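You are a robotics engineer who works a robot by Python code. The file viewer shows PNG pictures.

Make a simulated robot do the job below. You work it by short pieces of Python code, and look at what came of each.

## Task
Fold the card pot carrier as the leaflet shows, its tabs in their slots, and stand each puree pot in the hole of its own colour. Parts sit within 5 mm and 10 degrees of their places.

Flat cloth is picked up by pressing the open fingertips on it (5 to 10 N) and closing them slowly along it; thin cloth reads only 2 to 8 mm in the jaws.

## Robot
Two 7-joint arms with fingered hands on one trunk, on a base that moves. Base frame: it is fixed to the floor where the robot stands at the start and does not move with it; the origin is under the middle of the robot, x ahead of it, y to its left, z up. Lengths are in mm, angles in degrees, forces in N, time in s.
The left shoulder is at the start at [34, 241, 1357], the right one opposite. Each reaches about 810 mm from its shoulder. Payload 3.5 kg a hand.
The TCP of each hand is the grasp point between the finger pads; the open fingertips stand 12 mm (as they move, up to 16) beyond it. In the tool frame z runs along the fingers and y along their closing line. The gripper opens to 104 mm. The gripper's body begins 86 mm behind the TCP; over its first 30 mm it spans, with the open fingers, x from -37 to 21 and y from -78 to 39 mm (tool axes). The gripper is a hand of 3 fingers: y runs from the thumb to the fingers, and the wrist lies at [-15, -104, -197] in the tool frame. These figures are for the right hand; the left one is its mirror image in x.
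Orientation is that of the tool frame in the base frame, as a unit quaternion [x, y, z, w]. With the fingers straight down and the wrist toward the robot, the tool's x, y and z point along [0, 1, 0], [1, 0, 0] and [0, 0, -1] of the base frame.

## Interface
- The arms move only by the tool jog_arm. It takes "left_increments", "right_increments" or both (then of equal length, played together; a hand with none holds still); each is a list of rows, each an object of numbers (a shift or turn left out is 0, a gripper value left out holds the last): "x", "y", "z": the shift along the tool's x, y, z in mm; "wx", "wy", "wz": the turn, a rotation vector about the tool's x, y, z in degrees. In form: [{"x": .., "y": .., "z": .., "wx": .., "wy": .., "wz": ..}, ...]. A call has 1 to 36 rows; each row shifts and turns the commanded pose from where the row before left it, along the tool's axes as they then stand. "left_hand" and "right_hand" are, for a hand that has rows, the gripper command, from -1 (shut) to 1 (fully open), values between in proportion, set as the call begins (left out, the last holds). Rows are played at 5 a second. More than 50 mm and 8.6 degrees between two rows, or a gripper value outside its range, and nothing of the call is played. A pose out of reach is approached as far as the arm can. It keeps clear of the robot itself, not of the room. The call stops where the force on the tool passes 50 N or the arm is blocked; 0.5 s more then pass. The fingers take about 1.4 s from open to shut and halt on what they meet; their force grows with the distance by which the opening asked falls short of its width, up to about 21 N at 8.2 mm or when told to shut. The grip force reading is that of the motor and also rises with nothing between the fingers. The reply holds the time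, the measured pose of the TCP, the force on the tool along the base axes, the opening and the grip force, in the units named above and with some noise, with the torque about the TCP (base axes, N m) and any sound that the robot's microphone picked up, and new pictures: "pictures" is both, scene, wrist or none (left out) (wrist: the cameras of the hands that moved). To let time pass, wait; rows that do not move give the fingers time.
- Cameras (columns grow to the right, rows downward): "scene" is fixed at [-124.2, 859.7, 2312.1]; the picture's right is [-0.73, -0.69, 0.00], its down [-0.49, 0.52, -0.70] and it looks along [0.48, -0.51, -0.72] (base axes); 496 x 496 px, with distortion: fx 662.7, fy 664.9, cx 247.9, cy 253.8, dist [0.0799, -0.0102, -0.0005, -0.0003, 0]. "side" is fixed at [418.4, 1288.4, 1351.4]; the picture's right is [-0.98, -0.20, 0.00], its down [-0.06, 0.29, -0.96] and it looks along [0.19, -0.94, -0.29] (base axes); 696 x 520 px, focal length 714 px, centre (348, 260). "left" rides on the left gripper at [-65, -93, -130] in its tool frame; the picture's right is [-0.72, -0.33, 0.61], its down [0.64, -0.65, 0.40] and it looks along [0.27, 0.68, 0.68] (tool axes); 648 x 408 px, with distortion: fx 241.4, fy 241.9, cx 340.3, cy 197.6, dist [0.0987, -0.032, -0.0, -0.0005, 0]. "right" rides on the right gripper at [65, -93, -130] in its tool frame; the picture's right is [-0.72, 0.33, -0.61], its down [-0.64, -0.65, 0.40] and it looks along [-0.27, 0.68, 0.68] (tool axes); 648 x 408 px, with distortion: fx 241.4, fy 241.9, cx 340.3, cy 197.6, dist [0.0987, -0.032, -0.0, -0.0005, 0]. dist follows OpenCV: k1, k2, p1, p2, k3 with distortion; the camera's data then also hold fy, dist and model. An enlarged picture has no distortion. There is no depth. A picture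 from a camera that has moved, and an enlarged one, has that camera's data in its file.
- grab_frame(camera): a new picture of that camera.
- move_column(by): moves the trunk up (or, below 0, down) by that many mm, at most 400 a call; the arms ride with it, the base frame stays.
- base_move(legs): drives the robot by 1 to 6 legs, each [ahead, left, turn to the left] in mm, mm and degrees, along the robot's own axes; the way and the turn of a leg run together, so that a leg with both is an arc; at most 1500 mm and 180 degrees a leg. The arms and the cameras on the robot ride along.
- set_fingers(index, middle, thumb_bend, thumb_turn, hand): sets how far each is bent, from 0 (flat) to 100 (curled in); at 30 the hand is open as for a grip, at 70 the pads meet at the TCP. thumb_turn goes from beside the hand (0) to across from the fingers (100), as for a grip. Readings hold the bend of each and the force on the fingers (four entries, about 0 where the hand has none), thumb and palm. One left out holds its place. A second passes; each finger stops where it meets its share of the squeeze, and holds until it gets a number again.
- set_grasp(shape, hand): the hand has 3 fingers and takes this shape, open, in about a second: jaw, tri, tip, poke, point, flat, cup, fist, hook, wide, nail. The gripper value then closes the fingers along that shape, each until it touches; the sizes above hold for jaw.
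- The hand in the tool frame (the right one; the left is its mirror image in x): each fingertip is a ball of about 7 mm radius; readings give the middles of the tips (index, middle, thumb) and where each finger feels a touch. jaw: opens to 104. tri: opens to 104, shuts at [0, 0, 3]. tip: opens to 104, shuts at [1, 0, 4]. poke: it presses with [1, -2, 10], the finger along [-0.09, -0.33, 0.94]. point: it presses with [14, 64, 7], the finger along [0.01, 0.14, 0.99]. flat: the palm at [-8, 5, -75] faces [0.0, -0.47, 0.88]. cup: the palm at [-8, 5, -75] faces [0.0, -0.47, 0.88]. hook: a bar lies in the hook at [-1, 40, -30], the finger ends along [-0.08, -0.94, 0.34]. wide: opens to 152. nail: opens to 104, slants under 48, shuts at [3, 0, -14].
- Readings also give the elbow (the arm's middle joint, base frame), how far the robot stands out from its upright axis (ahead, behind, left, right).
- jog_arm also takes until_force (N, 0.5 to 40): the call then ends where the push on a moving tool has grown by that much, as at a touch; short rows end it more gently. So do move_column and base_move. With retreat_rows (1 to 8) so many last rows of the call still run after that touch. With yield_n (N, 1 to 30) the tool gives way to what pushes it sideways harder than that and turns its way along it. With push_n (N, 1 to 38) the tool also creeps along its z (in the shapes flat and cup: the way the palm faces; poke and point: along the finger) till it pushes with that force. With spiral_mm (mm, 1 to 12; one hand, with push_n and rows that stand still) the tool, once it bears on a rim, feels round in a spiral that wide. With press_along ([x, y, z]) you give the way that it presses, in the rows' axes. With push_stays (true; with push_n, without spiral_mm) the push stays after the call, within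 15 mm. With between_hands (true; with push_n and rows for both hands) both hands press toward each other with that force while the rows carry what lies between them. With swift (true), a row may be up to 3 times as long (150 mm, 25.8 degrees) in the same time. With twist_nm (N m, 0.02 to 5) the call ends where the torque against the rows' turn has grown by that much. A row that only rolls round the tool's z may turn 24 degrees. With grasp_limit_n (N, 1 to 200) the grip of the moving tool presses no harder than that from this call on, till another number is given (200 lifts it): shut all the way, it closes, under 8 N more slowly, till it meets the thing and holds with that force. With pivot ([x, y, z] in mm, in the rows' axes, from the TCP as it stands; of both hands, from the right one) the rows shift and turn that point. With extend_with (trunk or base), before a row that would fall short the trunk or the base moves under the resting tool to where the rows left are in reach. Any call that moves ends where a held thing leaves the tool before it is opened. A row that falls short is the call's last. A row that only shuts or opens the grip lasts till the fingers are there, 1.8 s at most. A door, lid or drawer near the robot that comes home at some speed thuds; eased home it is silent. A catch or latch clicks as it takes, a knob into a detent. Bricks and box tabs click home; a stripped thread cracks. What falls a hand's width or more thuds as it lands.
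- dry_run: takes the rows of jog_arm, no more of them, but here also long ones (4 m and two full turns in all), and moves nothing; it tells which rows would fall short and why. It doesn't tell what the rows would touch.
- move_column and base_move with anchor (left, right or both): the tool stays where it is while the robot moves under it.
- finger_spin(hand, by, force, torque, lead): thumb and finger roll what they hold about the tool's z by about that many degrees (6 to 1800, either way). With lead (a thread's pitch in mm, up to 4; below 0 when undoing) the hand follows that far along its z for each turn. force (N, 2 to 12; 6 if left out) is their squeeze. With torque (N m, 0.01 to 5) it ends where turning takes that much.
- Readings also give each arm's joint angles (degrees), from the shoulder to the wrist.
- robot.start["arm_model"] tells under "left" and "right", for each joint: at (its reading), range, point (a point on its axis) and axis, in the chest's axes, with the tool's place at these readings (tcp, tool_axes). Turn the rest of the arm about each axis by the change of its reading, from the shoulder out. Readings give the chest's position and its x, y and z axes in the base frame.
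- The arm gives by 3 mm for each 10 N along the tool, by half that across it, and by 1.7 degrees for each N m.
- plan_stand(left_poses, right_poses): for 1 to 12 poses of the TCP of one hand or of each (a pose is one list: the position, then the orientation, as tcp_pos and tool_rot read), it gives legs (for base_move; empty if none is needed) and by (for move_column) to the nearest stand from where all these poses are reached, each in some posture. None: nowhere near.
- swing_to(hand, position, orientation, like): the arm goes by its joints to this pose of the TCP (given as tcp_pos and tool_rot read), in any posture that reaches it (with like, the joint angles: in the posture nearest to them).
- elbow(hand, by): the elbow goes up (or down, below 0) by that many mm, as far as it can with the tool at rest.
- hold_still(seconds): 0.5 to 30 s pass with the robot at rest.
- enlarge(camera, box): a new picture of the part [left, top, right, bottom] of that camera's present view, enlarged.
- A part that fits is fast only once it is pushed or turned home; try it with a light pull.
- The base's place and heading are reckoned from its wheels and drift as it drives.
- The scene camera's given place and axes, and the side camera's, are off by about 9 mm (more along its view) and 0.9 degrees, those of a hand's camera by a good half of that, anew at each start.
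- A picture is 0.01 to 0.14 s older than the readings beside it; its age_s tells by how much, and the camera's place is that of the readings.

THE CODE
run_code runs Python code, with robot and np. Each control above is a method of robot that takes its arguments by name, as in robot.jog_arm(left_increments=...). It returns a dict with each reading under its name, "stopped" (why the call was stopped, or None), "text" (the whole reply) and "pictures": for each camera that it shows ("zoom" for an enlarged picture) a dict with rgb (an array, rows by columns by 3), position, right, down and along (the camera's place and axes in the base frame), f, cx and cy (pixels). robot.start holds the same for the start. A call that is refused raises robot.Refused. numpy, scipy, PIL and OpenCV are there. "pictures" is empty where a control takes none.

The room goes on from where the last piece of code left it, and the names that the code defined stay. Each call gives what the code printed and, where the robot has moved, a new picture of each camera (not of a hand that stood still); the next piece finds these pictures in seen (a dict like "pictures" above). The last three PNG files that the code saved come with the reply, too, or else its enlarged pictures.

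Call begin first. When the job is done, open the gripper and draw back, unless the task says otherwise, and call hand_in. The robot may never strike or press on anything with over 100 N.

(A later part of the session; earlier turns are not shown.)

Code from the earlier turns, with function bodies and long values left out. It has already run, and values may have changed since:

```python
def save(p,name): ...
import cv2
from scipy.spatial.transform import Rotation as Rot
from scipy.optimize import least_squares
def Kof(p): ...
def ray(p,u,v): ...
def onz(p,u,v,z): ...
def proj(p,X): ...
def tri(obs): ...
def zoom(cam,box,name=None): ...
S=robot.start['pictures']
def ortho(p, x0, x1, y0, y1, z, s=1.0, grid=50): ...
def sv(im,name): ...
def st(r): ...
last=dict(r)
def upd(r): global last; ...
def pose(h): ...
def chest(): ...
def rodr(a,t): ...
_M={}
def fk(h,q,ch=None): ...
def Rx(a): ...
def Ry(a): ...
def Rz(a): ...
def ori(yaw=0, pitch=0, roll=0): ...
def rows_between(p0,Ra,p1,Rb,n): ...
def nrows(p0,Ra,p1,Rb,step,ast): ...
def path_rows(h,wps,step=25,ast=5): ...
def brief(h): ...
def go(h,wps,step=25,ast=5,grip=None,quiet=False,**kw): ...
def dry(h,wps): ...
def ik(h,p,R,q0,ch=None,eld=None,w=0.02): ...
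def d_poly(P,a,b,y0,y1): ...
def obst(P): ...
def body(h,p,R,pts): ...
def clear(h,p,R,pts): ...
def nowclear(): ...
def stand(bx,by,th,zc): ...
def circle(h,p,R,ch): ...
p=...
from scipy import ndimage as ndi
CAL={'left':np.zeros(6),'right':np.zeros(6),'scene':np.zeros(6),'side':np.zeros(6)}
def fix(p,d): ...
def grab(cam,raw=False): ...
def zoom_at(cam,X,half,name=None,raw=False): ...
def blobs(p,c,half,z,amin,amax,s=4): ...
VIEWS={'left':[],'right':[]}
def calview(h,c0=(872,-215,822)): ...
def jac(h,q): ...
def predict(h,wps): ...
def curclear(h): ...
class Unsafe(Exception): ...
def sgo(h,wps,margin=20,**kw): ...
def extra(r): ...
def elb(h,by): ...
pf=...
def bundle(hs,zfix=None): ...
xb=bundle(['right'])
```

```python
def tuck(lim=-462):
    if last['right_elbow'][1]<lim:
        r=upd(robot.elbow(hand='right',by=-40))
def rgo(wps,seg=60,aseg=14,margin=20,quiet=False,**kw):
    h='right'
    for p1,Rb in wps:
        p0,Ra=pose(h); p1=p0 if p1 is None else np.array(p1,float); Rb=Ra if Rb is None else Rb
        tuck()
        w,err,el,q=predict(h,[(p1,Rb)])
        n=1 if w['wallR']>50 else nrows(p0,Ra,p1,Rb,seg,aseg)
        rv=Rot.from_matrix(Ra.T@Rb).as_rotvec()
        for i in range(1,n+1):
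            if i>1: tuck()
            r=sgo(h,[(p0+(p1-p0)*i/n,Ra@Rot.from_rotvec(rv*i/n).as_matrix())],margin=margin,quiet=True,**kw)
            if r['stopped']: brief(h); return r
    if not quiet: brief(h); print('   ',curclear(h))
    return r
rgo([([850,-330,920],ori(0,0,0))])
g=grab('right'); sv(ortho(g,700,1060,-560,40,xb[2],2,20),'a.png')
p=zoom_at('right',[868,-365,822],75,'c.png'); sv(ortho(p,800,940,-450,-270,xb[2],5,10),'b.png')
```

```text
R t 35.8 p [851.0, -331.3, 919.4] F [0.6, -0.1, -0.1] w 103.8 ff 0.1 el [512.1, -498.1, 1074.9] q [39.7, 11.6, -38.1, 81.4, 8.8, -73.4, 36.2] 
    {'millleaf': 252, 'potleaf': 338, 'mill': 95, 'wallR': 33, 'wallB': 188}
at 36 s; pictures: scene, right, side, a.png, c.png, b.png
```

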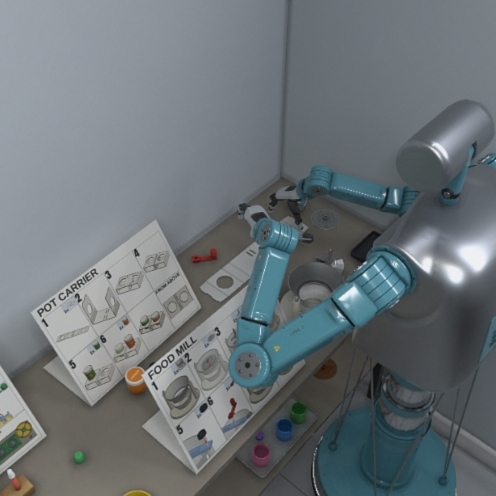

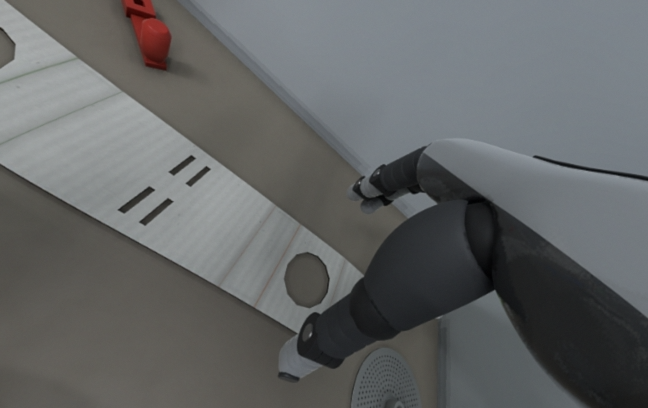

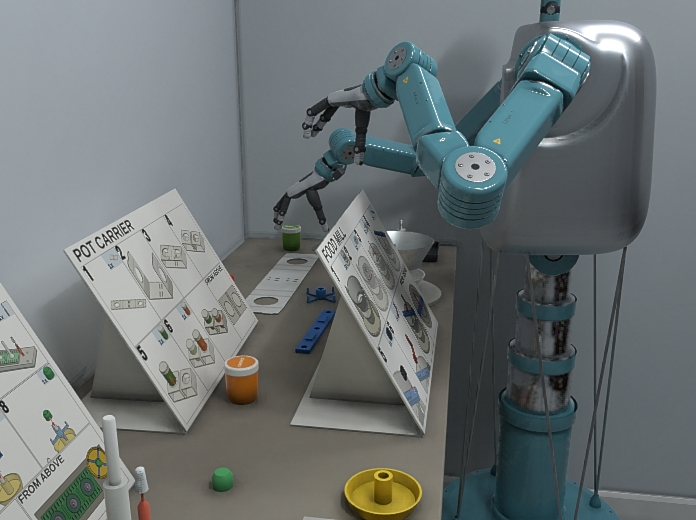

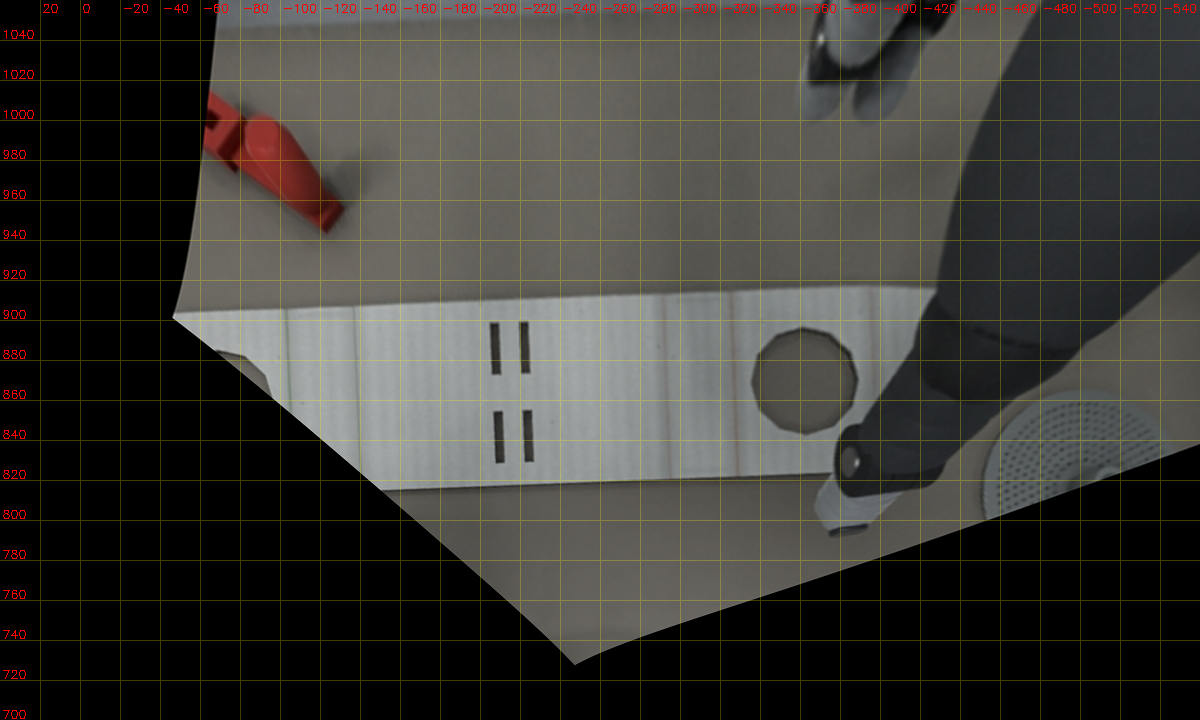

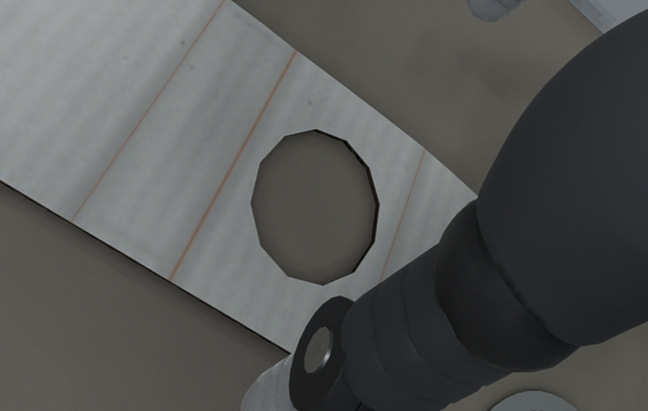

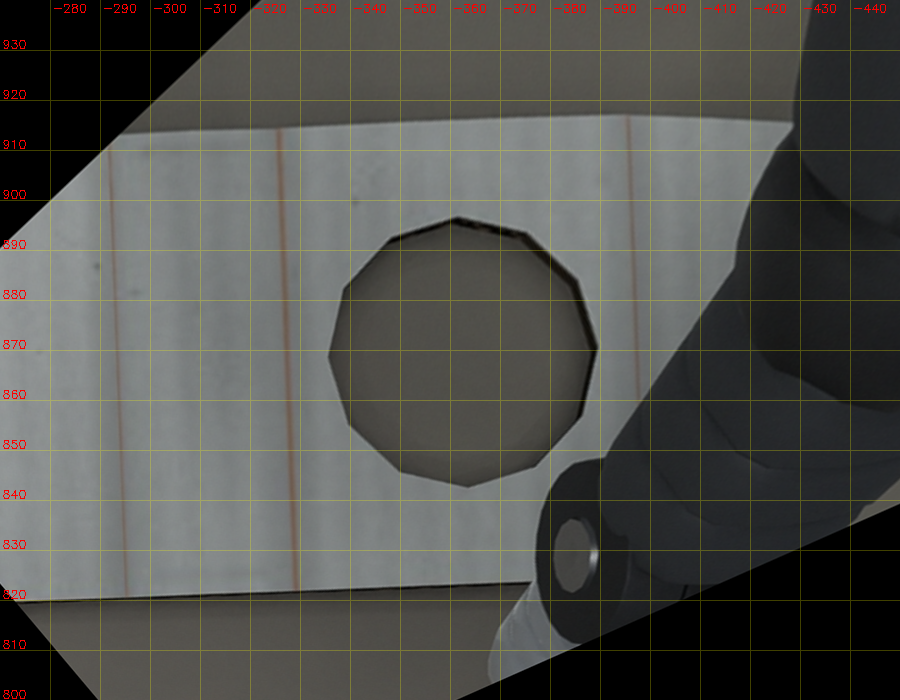

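```python
rgo([([850,-400,960],ori(0,0,0))]); tuck()
sgo('left',[([790,-90,1130],ori(-10,15,0))]); calview('left')
sgo('left',[([840,-150,1030],ori(0,5,0))]); calview('left')
print(predict('left',[([860,-165,930],ori(0,0,0))]))
print(predict('left',[([865,-180,830],ori(0,10,0))]))
print(predict('left',[([865,-180,830],ori(10,10,0))]))
```

```text
R t 39.2 p [849.5, -400.4, 960.6] F [-1.0, 0.1, 0.9] w 103.8 ff 0.0 el [495.9, -510.3, 1063.0] q [35.3, 12.6, -21.5, 89.9, 9.6, -80.3, 21.6] 
    {'millleaf': 315, 'potleaf': 408, 'mill': 154, 'wallR': 21, 'wallB': 188}
L t 41.4 p [789.4, -89.6, 1130.1] F [0.3, 0.1, -0.4] w 103.6 ff 0.1 el [532.5, 148.4, 1127.2] q [50.0, 27.1, -39.6, 121.7, 22.6, -93.3, 41.2] 
   elbow forecast [ 533.9  149.9 1129.1] min clear millleaf 56
  slots [ 868.1 -209.1] [127, 126, 124, 122]
L t 43.1 p [838.8, -150.3, 1029.2] F [-0.2, -0.1, 0.5] w 103.6 ff 0.2 el [554.0, 67.1, 1115.9] q [51.2, 11.0, -47.6, 92.9, 11.9, -88.8, 47.4] 
   elbow forecast [ 553.1   66.8 1116.3] min clear millleaf 30
  slots [ 867.8 -210.7] [128, 127, 125, 124]
({'millleaf': 0, 'potleaf': 193, 'mill': 99, 'wallR': 329, 'wallB': 178}, np.float64(3.137651706284969e-06), array([ 546.5,   34.8, 1104.4]), array([ 49.2,   5.5, -50.5,  71.7,  10.6, -73.2,  46.8]))
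({'millleaf': 1, 'potleaf': 195, 'mill': 8, 'wallR': 315, 'wallB': 188}, np.float64(1.4550144167662198e-05), array([ 519.8,    7.9, 1077.9]), array([ 42.5,   0.8, -56.4,  54.7,  -8.2, -49.9,  61.4]))
({'millleaf': 8, 'potleaf': 198, 'mill': 9, 'wallR': 296, 'wallB': 189}, np.float64(3.557779853139501e-05), array([ 522.5,  -14.7, 1083.6]), array([ 43.6,  -3.5, -56.7,  49.9, -13.7, -56.2,  71.9]))
at 43 s; pictures: scene, right, left, side, 080_zoom.png, 083_zoom.png
```

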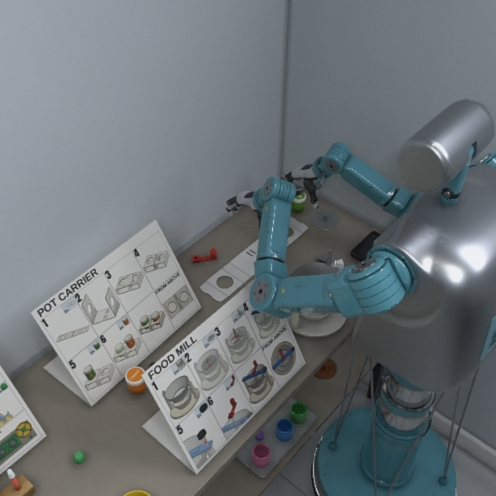

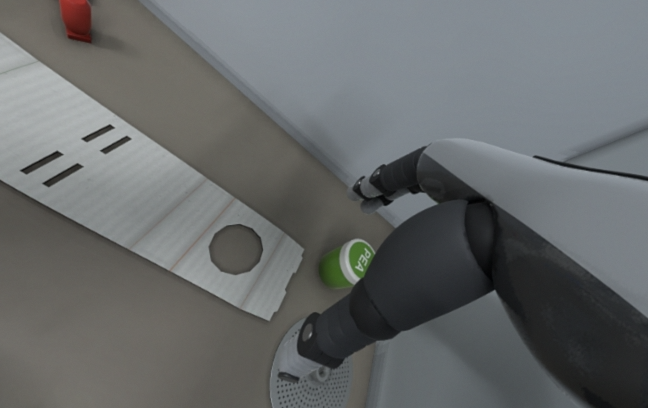

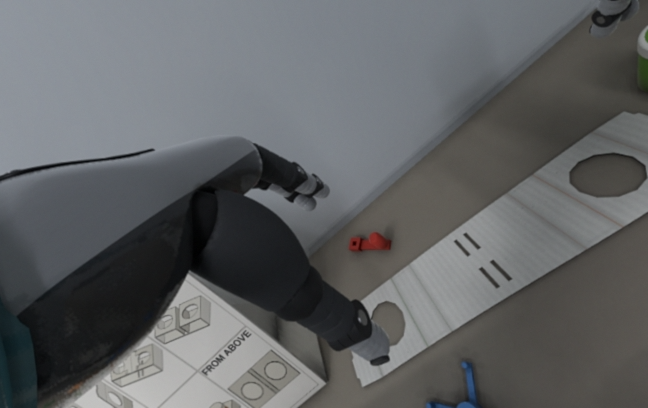

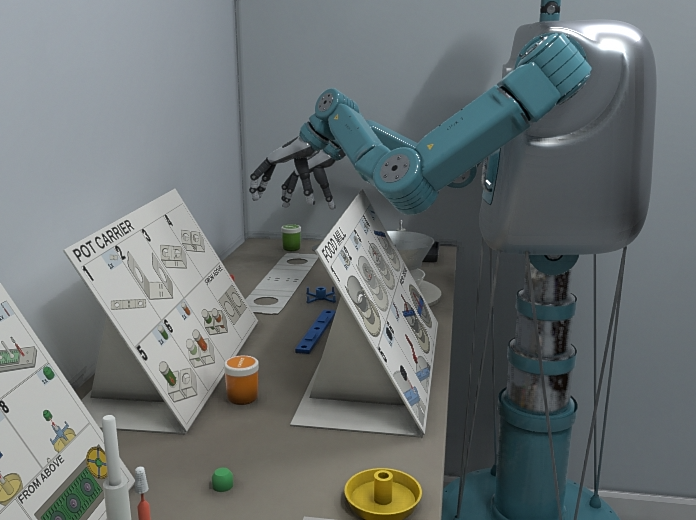

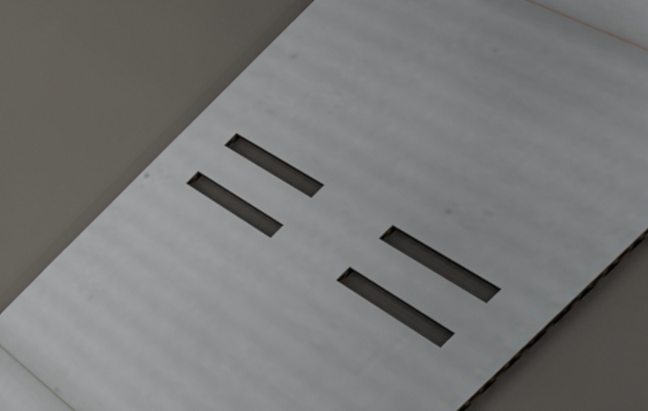

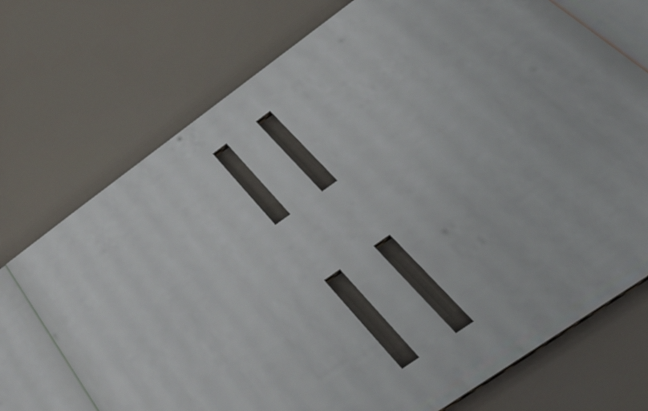

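```python
elb('left',140)
elb('left',140)
for P,o in [([865,-180,830],ori(0,10,0)),([865,-180,830],ori(0,20,0)),([865,-180,830],ori(0,0,0)),([865,-70,826],ori(0,0,0)),([865,-70,826],ori(0,0,20)),([865,-190,860],ori(0,0,-20))]:
    print(P,predict('left',[(P,o)]))
```

```text
L t 44.6 p [838.9, -150.3, 1028.9] F [1.0, 0.6, 0.6] w 103.6 ff 0.0 el [601.7, 116.4, 1251.1] q [83.4, 22.6, -92.5, 93.0, 39.1, -73.0, 79.8] 
    {'millleaf': 105, 'potleaf': 220, 'mill': 168, 'wallR': 345, 'wallB': 205}
L t 46.2 p [840.1, -149.7, 1030.2] F [0.3, 0.0, -0.2] w 103.6 ff 0.0 el [607.7, 50.5, 1390.4] q [115.4, 8.0, -137.6, 93.2, 57.4, -44.9, 108.3] 
    {'millleaf': 144, 'potleaf': 218, 'mill': 166, 'wallR': 347, 'wallB': 206}
[865, -180, 830] ({'millleaf': 35, 'potleaf': 194, 'mill': 8, 'wallR': 315, 'wallB': 188}, np.float64(4.409829915423799e-05), array([ 601.8,  -19.2, 1209. ]), array([  80. ,   -5.9, -142.7,   54.7,   35.6,  -39.2,  119.2]))
[865, -180, 830] ({'millleaf': 25, 'potleaf': 197, 'mill': -28, 'wallR': 316, 'wallB': 203}, np.float64(1.7640717649140676e-05), array([ 596.9,  -17.8, 1194.5]), array([  77.1,   -5.7, -143.6,   57.7,   18.9,  -49.1,  133. ]))
[865, -180, 830] ({'millleaf': 45, 'potleaf': 192, 'mill': 45, 'wallR': 314, 'wallB': 173}, np.float64(0.00037805865219580395), array([ 601.1,  -27.2, 1211.5]), array([  80.4,   -7.4, -142.1,   46.2,   62.7,  -32. ,   93.8]))
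[865, -70, 826] ({'millleaf': 10, 'potleaf': 85, 'mill': 46, 'wallR': 351, 'wallB': 172}, np.float64(0.00012163374988932663), array([ 612. ,   51.9, 1235. ]), array([  85.4,    7.4, -145.6,   60.5,   46.9,  -26.2,  106. ]))
[865, -70, 826] ({'millleaf': 24, 'potleaf': 115, 'mill': 41, 'wallR': 348, 'wallB': 172}, np.float64(2.1682687878793425), array([ 606.6,   -4.5, 1217.7]), array([  82. ,   -3.4, -147. ,   50.9,   60.1,  -43.7,   87.2]))
[865, -190, 860] ({'millleaf': 22, 'potleaf': 170, 'mill': 61, 'wallR': 346, 'wallB': 172}, np.float64(0.00019583229306736931), array([ 610.9,   36.8, 1226.9]), array([  83.1,    5.3, -134.1,   59.3,   40.2,  -19.5,  116.8]))
at 46 s; pictures: scene, side
```

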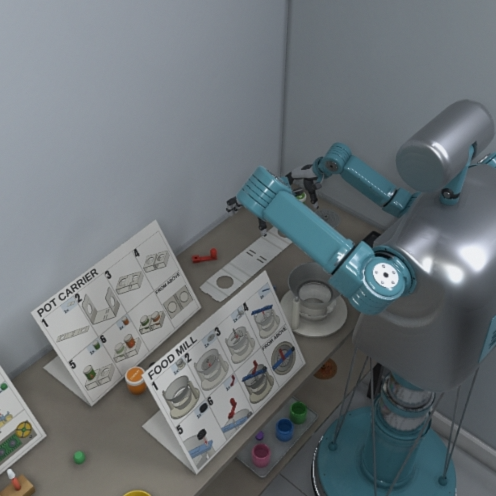

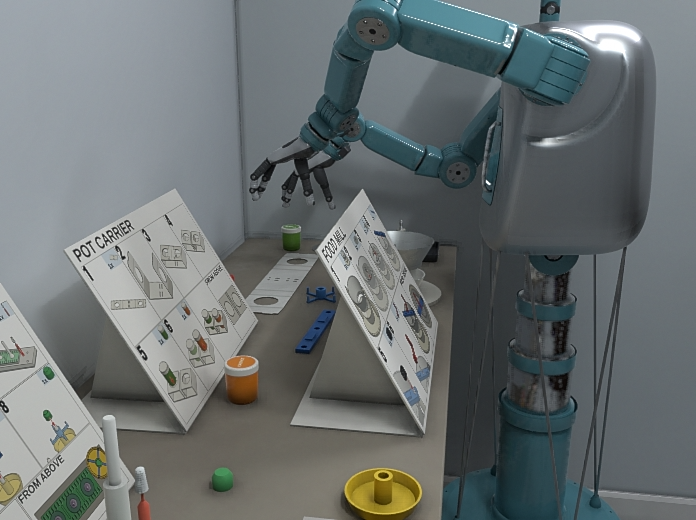

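```python
for P,o in [([850,-160,950],ori(0,0,0)),([850,-170,930],ori(25,0,0)),([850,-150,920],ori(-25,0,0)),([850,-160,900],ori(0,-8,-15)),([865,-150,900],ori(0,5,12)),([860,-165,880],ori(0,0,0))]:
    sgo('left',[(P,o)]); pf=calview('left')
xb=bundle(['right','left'])
r=upd(robot.set_grasp(shape='poke',hand='left')); print(r['text'])
```

```text
L t 47.4 p [849.9, -161.0, 949.4] F [-0.2, -0.2, 0.0] w 103.8 ff 0.0 el [619.6, 52.6, 1297.5] q [96.3, 9.4, -125.6, 78.6, 55.2, -49.0, 93.9] 
   elbow forecast [ 618.9   23.7 1331.2] min clear millleaf 98
  slots [ 868.5 -209.9] [127, 128, 127, 127]
L t 48.8 p [850.7, -170.3, 930.2] F [-0.3, 0.3, -0.1] w 103.8 ff 0.1 el [614.7, 12.7, 1246.3] q [85.8, 2.0, -115.4, 65.8, 53.4, -68.9, 106.6] 
   elbow forecast [ 619.8    3.4 1268.8] min clear millleaf 87
  slots [ 864.6 -209. ] [126, 125, 124, 124]
L t 51.3 p [849.6, -149.7, 920.7] F [0.6, 0.3, 0.7] w 103.8 ff 0.1 el [613.4, 95.9, 1261.1] q [89.3, 17.5, -120.9, 75.8, 54.5, -31.2, 62.4] 
   elbow forecast [ 613.2   88.8 1270.5] min clear millleaf 59
  slots [ 870.3 -211.6] [126, 127, 128, 128]
L t 53.0 p [849.3, -161.6, 899.9] F [0.6, -0.1, -0.1] w 103.8 ff 0.0 el [607.3, 86.9, 1232.1] q [82.3, 16.5, -113.3, 67.8, 63.7, -35.4, 75.3] 
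   elbow forecast [ 608.    88.6 1234.6] min clear millleaf 44
  slots [ 867.6 -208.9] [125, 127, 126, 127]
L t 54.7 p [865.1, -148.7, 900.0] F [-0.1, 1.5, 0.2] w 103.8 ff 0.1 el [614.6, 31.5, 1225.1] q [80.9, 5.1, -116.2, 65.5, 38.2, -59.9, 85.4] 
   elbow forecast [ 615.    22.  1238.9] min clear millleaf 51
  slots [ 867.7 -211.1] [129, 130, 128, 126]
L t 55.8 p [861.7, -164.2, 879.3] F [0.1, -0.5, -0.6] w 103.8 ff 0.1 el [607.3, 46.3, 1208.4] q [77.4, 8.3, -111.2, 62.9, 43.1, -49.4, 83.5] 
   elbow forecast [ 605.5   44.3 1211.7] min clear millleaf 32
  slots [ 868.8 -209.4] [129, 129, 126, 126]
x [865.2, -215.22, 820.91, 2.15, 22.14, 7.34, -5.01, -2.69, 9.15, -0.09, 0.34, -0.38, 5.95, -0.38, 1.54, -0.01, 0.22, -0.22]
sd [0.47, 0.53, 0.97, 0.35, 0.17, 0.12, 1.29, 1.45, 1.31, 0.31, 0.27, 0.22, 0.79, 0.9, 1.49, 0.21, 0.14, 0.18] rms 0.4731211486125815
time_s: 57.4
left_tcp_pos: [861.8, -163.9, 879.4]
left_tool_rot: [0.707, 0.708, -0.003, 0.001]
left_force: [0.4, -0.4, 0.5]
left_wrist_torque: [-0.01, -0.02, -0.01]
left_width: 0.2
left_finger_force: 0.0
left_shape: poke
left_bend: [69.0, 91.0, 100.0, 93.0]
left_finger forces: [0.0, 0.0, 0.1, 0.0, 0.1, 0.0]
left_fingertips: [[-1.0, 6.0, 3.8], [8.0, -2.8, -44.5], [-10.7, 0.7, -38.1]]
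left_joint angles: [77.4, 8.3, -111.2, 62.9, 43.0, -49.4, 83.6]
left_elbow: [607.3, 46.3, 1208.4]
right_tcp_pos: [850.6, -400.5, 960.7]
right_tool_rot: [0.709, 0.705, 0.001, 0.001]
right_force: [0.0, -0.4, 1.0]
right_wrist_torque: [0.01, -0.04, 0.01]
right_width: 103.8
right_finger_force: 0.1
right_shape: jaw
right_bend: [30.0, 30.0, 30.0, 97.0]
right_finger forces: [0.0, 0.0, 0.1, 0.0, 0.1, 0.0]
right_fingertips: [[5.4, 57.2, 2.7], [-11.4, 58.7, 4.6], [-0.3, -58.8, 2.1]]
right_joint angles: [33.7, 7.9, -15.9, 89.8, 5.4, -80.9, 16.2]
right_elbow: [493.7, -487.4, 1060.0]
trunk travel left (down, up): [-398.0, 356.0]
robot x, y, heading: [273.9, -208.7, 0.5]
stands out: [650.0, 240.0, 333.0, 334.0]
chest position: [298.0, -213.9, 1305.3]
chest axes: [[0.9981, 0.0015, -0.0622], [-0.0015, 1.0, 0.0], [0.0622, 0.0001, 0.9981]]
at 57 s; pictures: scene, left, side, 099_zoom.png, 102_zoom.png, 105_zoom.png
```

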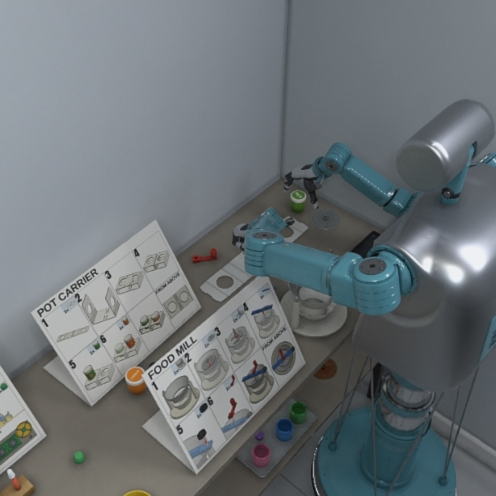

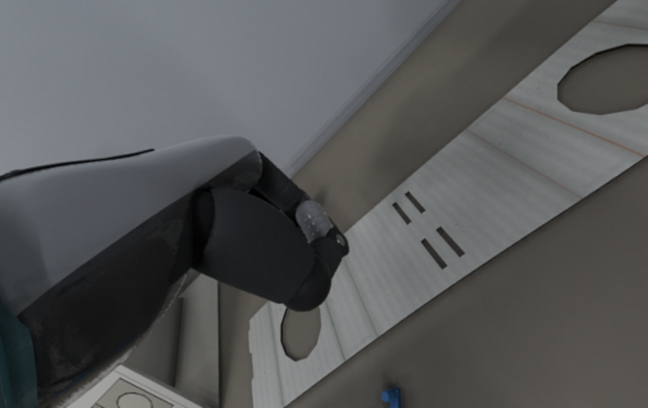

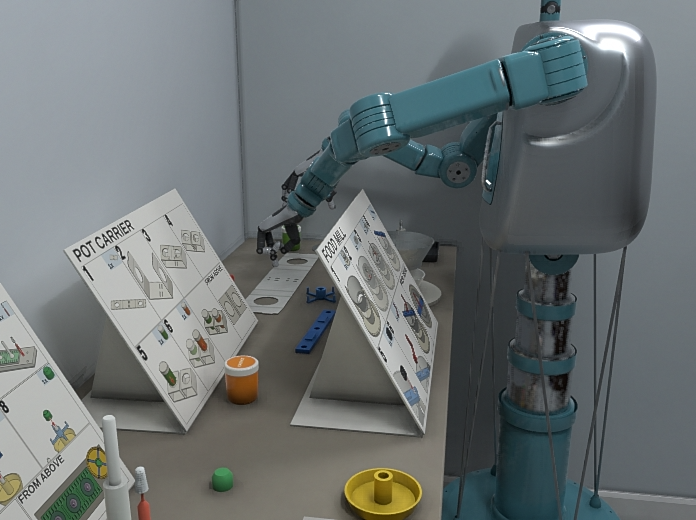

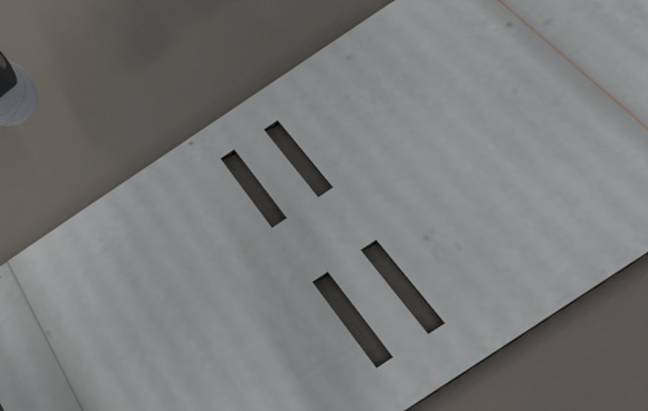

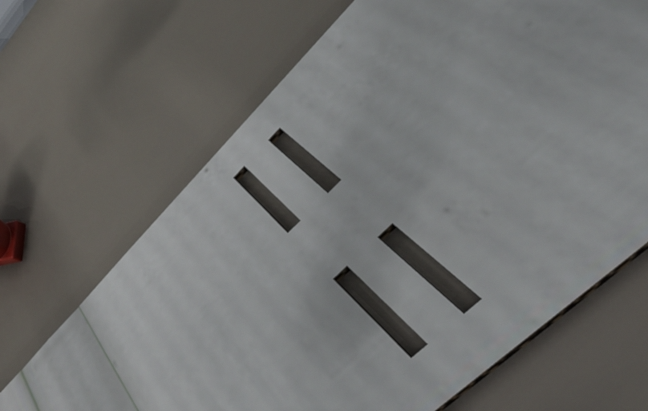

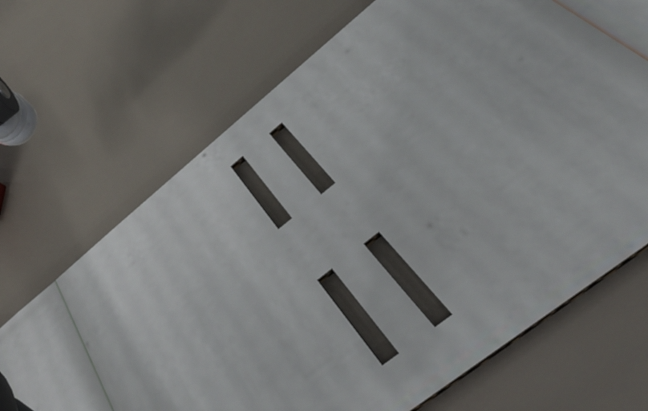

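```python
def topup(lim=0):
    r=upd(robot.elbow(hand='left',by=80))
pR=zoom_at('right',[905,-470,860],60,'a.png')
pL=zoom_at('left',[905,-470,860],70,'b.png')
topup(); brief('left'); print(curclear('left'))
def tipw(h,i=0):
    p,R=pose(h); return p+R@np.array(last[h+'_fingertips'][i])
def tcp_for(h,X,R,i=0): return np.array(X,float)-R@np.array(last[h+'_fingertips'][i])
R=ori(-5,0,-5)
sgo('left',[(tcp_for('left',[865,-245,842],R),R)])
p,_=pose('left')
r=go('left',[(p-[0,0,22],None)],step=0.8,until_force=2.0)
print(tipw('left'),last['left_finger forces'])
r=upd(robot.hold_still(seconds=1)); print(r['left_force'],tipw('left'),last['left_finger forces'])
```

```text
L t 58.8 p [860.3, -164.7, 881.7] F [1.0, 0.4, -0.5] w 0.2 ff 0.1 el [620.2, -10.4, 1274.2] q [93.5, -4.0, -146.5, 63.8, 61.6, -32.5, 103.8] 
{'millleaf': 76, 'potleaf': 185, 'mill': 67, 'wallR': 329, 'wallB': 176}
L t 60.1 p [864.2, -242.4, 843.4] F [0.5, -0.1, 0.6] w 0.2 ff 0.0 el [591.8, -46.3, 1196.7] q [75.9, -9.9, -129.3, 39.0, 62.6, -31.5, 80.5] 
   elbow forecast [ 595.   -57.7 1211.2] min clear millleaf 59
  >> left_touch: [[-5.5, 5.3, 12.5], -, -]
  >> stopped in row 15 (left hand): the force on the tool changed by as much as was asked; the commanded pose now lies on the row's line, as far along as the tool got
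L t 63.6 p [865.4, -244.2, 834.7] F [-0.4, 0.9, 1.7] w 0.2 ff 0.0 el [575.5, -40.0, 1155.5] q [65.6, -7.5, -100.8, 34.7, 42.8, -37.9, 67.8] STOP:stopped in row 15 (left hand): the force on the tool changed by as much as was asked; the commanded pose now lies on the row's line, as far along as the tool got
[ 868.2 -247.1  831. ] [1.9, 0.0, 0.0, 0.0, 0.0, 0.0]
[0.3, 0.0, 1.0] [ 862.1 -243.3  830.8] [0.0, 0.1, 0.2, 0.0, 0.1, 0.1]
at 65 s; pictures: scene, left, side, a.png, b.png
```

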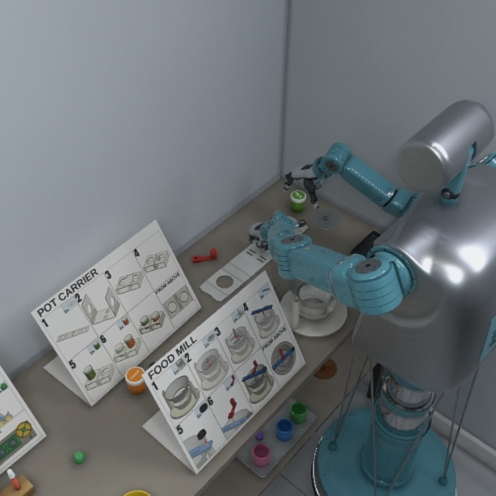

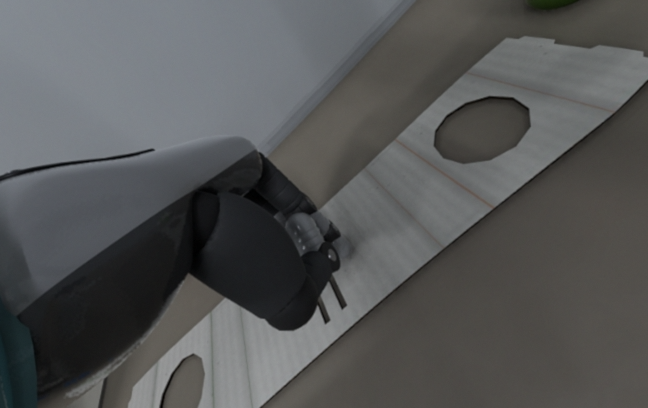

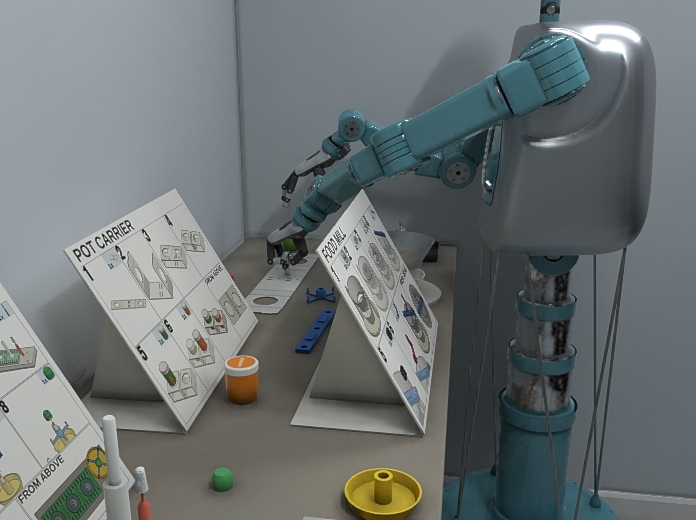

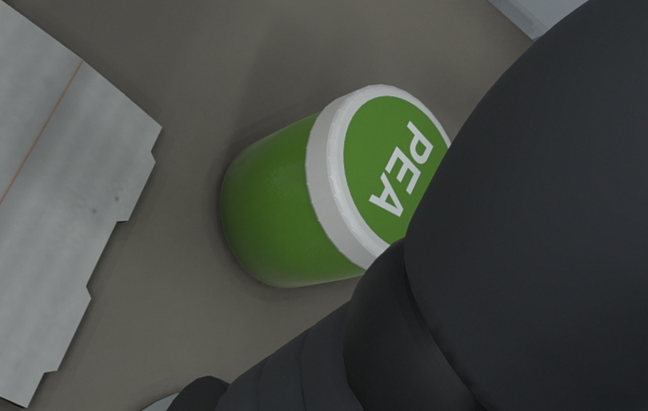

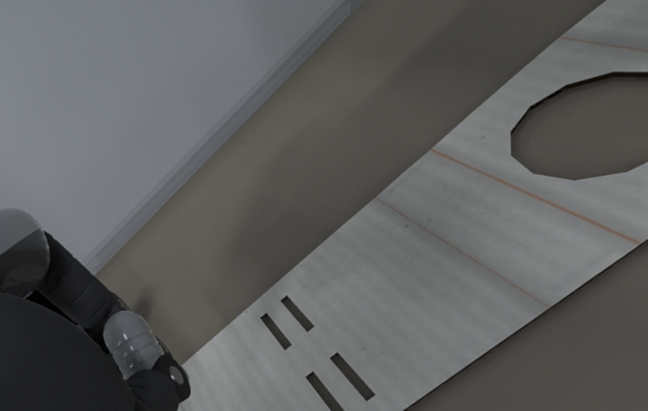

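```python
brief('left'); print(last['left_fingertips'],last['left_bend'],last['left_tool_rot'],last['chest position'])
p,R=pose('left')
sgo('left',[(p+[0,15,90],None)]); topup()
r=upd(robot.move_column(by=-40)); extra(r); brief('left'); brief('right'); nowclear(); print(last['chest position'])
g=grab('right'); sv(ortho(g,760,1000,-560,-300,821,3,20),'a.png')
sv(ortho(g,760,1000,-560,-300,884,3,20),'b.png')
```

```text
L t 64.6 p [864.8, -241.7, 832.6] F [0.3, 0.0, 1.0] w 0.2 ff 0.1 el [577.2, -34.2, 1157.0] q [65.6, -7.1, -100.9, 35.4, 42.4, -38.1, 68.3] 
[[-1.7, -2.5, 2.0], [9.1, -4.0, -47.1], [-5.5, -3.8, -41.0]] [71.0, 93.0, 100.0, 100.0] [0.736, 0.676, -0.031, 0.027] [297.7, -213.4, 1303.3]
L t 65.9 p [864.7, -227.2, 923.3] F [0.2, 0.1, -0.8] w 0.2 ff 0.1 el [604.5, 27.1, 1203.2] q [74.9, 5.4, -96.6, 62.1, 42.3, -52.9, 72.3] 
   elbow forecast [ 604.5   26.1 1205.6] min clear millleaf 50
  >> the left forearm leant on something, up to 42 N
  >> hardest press of base, trunk or arm so far: 38 N
  >> stops so far: 1
  >> stopped: the arm was blocked (left forearm on something outside, ahead, 1.08 m up); the commanded pose is now the measured one
L t 69.2 p [868.3, -228.4, 892.2] F [0.3, -0.4, -0.3] w 0.2 ff 0.0 el [605.0, 30.6, 1145.8] q [71.9, 6.4, -88.0, 64.4, 36.8, -57.0, 68.7] STOP:the arm was blocked (left forearm on something outside, ahead, 1.08 m up); the commanded pose is now the measured one
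R t 69.2 p [850.3, -400.6, 920.8] F [0.2, 0.4, 0.3] w 103.8 ff 0.0 el [493.5, -477.8, 1010.0] q [33.1, 6.1, -13.6, 92.1, 3.6, -82.0, 14.2] STOP:the arm was blocked (left forearm on something outside, ahead, 1.08 m up); the commanded pose is now the measured one
  clear left {'millleaf': 1, 'potleaf': 236, 'mill': 89, 'wallR': 285, 'wallB': 167}
  clear right {'millleaf': 317, 'potleaf': 399, 'mill': 129, 'wallR': 51, 'wallB': 188}
[306.2, -213.2, 1264.2]
at 69 s; hardest press of base, trunk or arm so far: 38 N; pictures: scene, right, left, side, a.png, b.png
```

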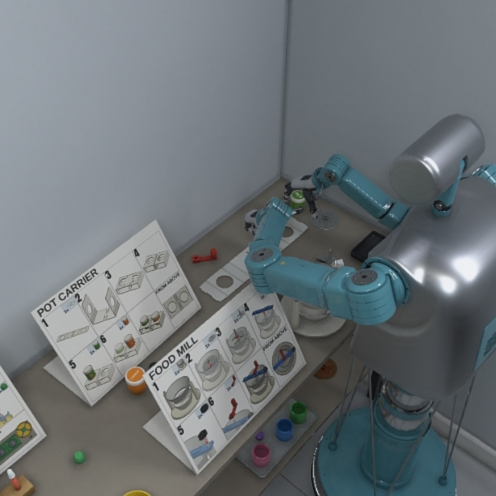

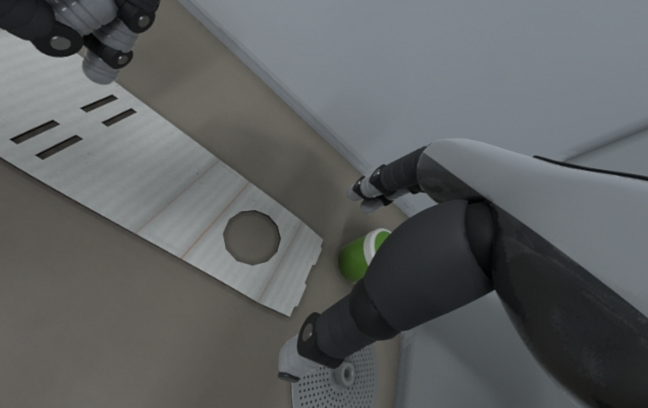

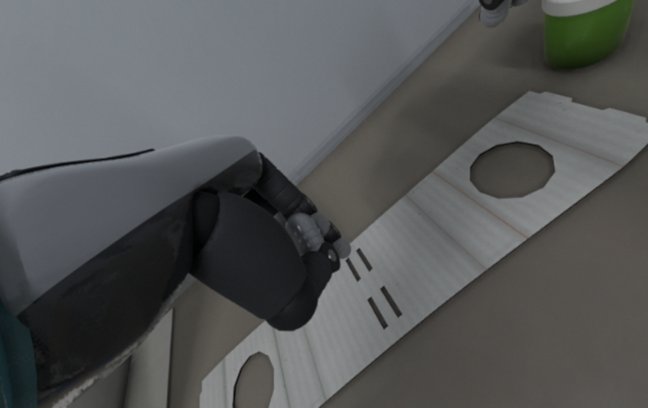

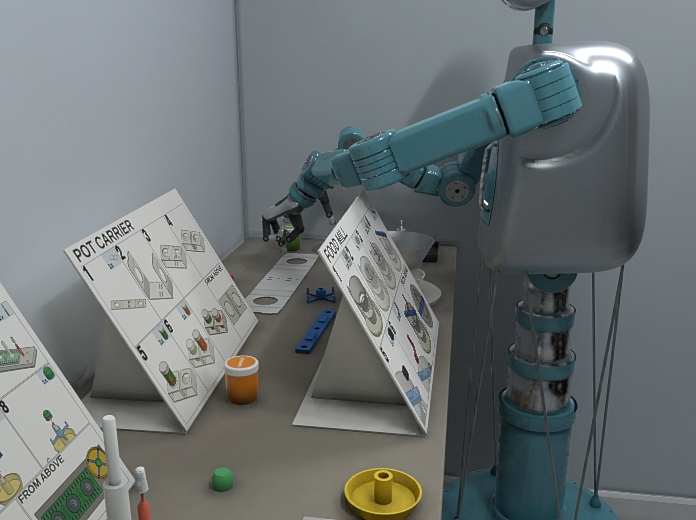

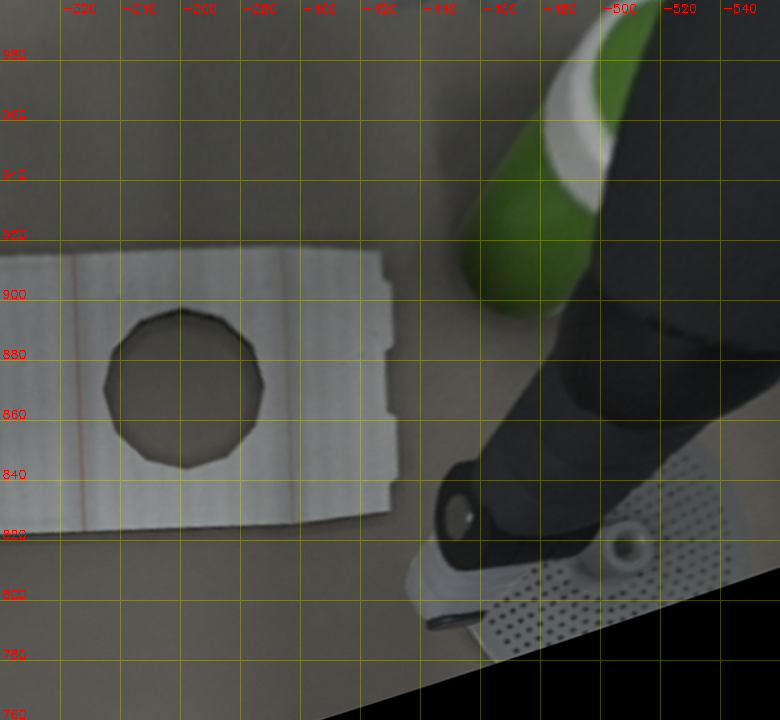

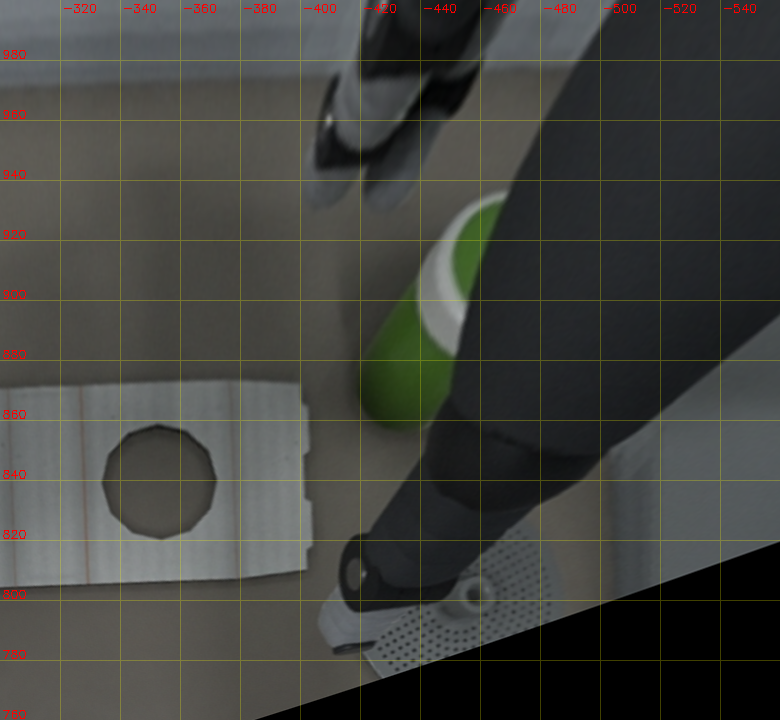

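```python
r=upd(robot.move_column(by=40)); extra(r); brief('left'); brief('right'); nowclear()
r=upd(robot.elbow(hand='left',by=80)); extra(r); brief('left'); nowclear()
a=S['side']['rgb'][170:450,270:460]; b=robot.grab_frame(camera='side')['pictures']['side']['rgb'][170:450,270:460]
sv(cv2.resize(np.concatenate([a,b,np.abs(a.astype(int)-b).clip(0,85).astype(np.uint8)*3],1).astype(np.uint8),None,fx=2,fy=2),'a.png')
```

```text
>> the left forearm leant on something, up to 40 N
  >> hardest press of base, trunk or arm so far: 40 N
  >> stops so far: 1
L t 70.3 p [872.8, -228.9, 936.4] F [0.8, 0.6, -0.2] w 0.2 ff 0.0 el [556.6, -0.8, 1121.2] q [52.9, -1.5, -51.5, 61.1, 14.2, -64.7, 45.1] 
R t 70.3 p [847.9, -400.4, 959.7] F [0.0, 0.6, -0.1] w 103.8 ff 0.1 el [487.3, -474.4, 1054.4] q [32.7, 4.5, -12.1, 89.6, 2.5, -80.9, 12.5] 
  clear left {'millleaf': 22, 'potleaf': 241, 'mill': 109, 'wallR': 287, 'wallB': 166}
  clear right {'millleaf': 314, 'potleaf': 408, 'mill': 153, 'wallR': 59, 'wallB': 189}
  >> the left forearm leant on something, up to 40 N
  >> hardest press of base, trunk or arm so far: 40 N
  >> stops so far: 1
L t 71.7 p [870.7, -228.3, 932.3] F [0.8, 0.0, 0.4] w 0.2 ff 0.0 el [602.7, 27.7, 1196.1] q [73.5, 5.3, -92.9, 61.3, 40.7, -53.6, 69.9] 
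  clear left {'millleaf': 51, 'potleaf': 243, 'mill': 117, 'wallR': 285, 'wallB': 168}
  clear right {'millleaf': 316, 'potleaf': 409, 'mill': 155, 'wallR': 58, 'wallB': 189}
at 72 s; hardest press of base, trunk or arm so far: 40 N; pictures: scene, right, left, side, a.png
```

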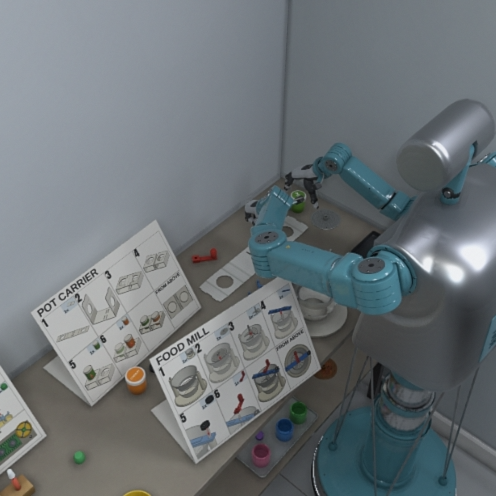

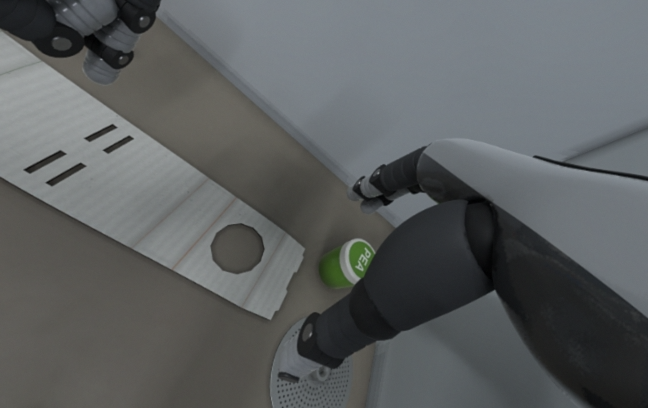

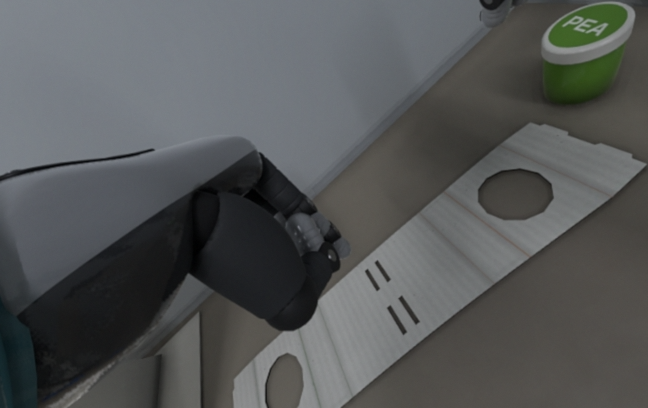

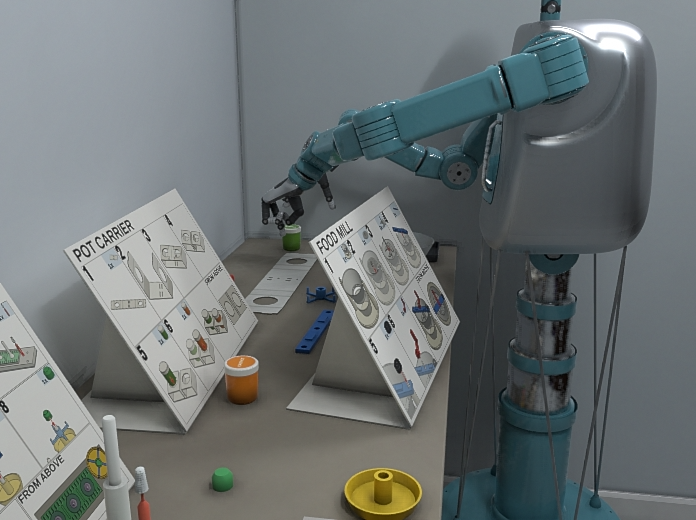

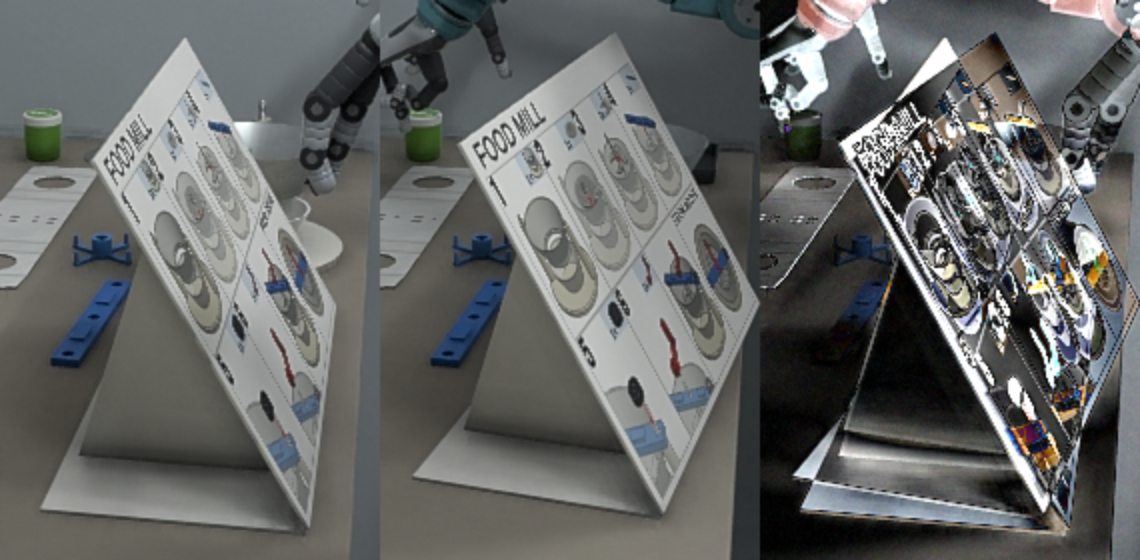

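```python
Sc=seen['scene'];Sd=seen['side']
def pz(p,uv,z): return onz(p,uv[0],uv[1],z)
print('BL',pz(S['scene'],(196,473),820),pz(Sc,(196,464),820))
print('BR',pz(S['scene'],(306,364),820),pz(Sc,(322,368),820))
print('plateL',pz(S['scene'],(142,426),820),pz(Sc,(152,410),820))
print('TL',tri([(S['scene'],142,374),(S['side'],316,250)])[0],tri([(Sc,149,360),(Sd,309,244)])[0])
a=S['scene']['rgb'][250:490,130:370]; b=Sc['rgb'][250:490,130:370]
sv(cv2.resize(np.concatenate([a,b],1).astype(np.uint8),None,fx=3,fy=3,interpolation=cv2.INTER_CUBIC),'a.png')
sv(np.concatenate([ortho(S['scene'],400,800,-300,500,820,1.3,50),ortho(Sc,400,800,-300,500,820,1.3,50)],0),'b.png')
```

```text
BL [467.4 411.6 820. ] [483.6 396.2 820. ]
BR [474.7  -3.4 820. ] [435.4 -23.1 820. ]
plateL [654.7 419.4 820. ] [670.7 373.1 820. ]
TL [ 630.3  414.3 1083.6] [ 649.2  378.6 1080.8]
at 72 s; hardest press of base, trunk or arm so far: 40 N; pictures: a.png, b.png
```

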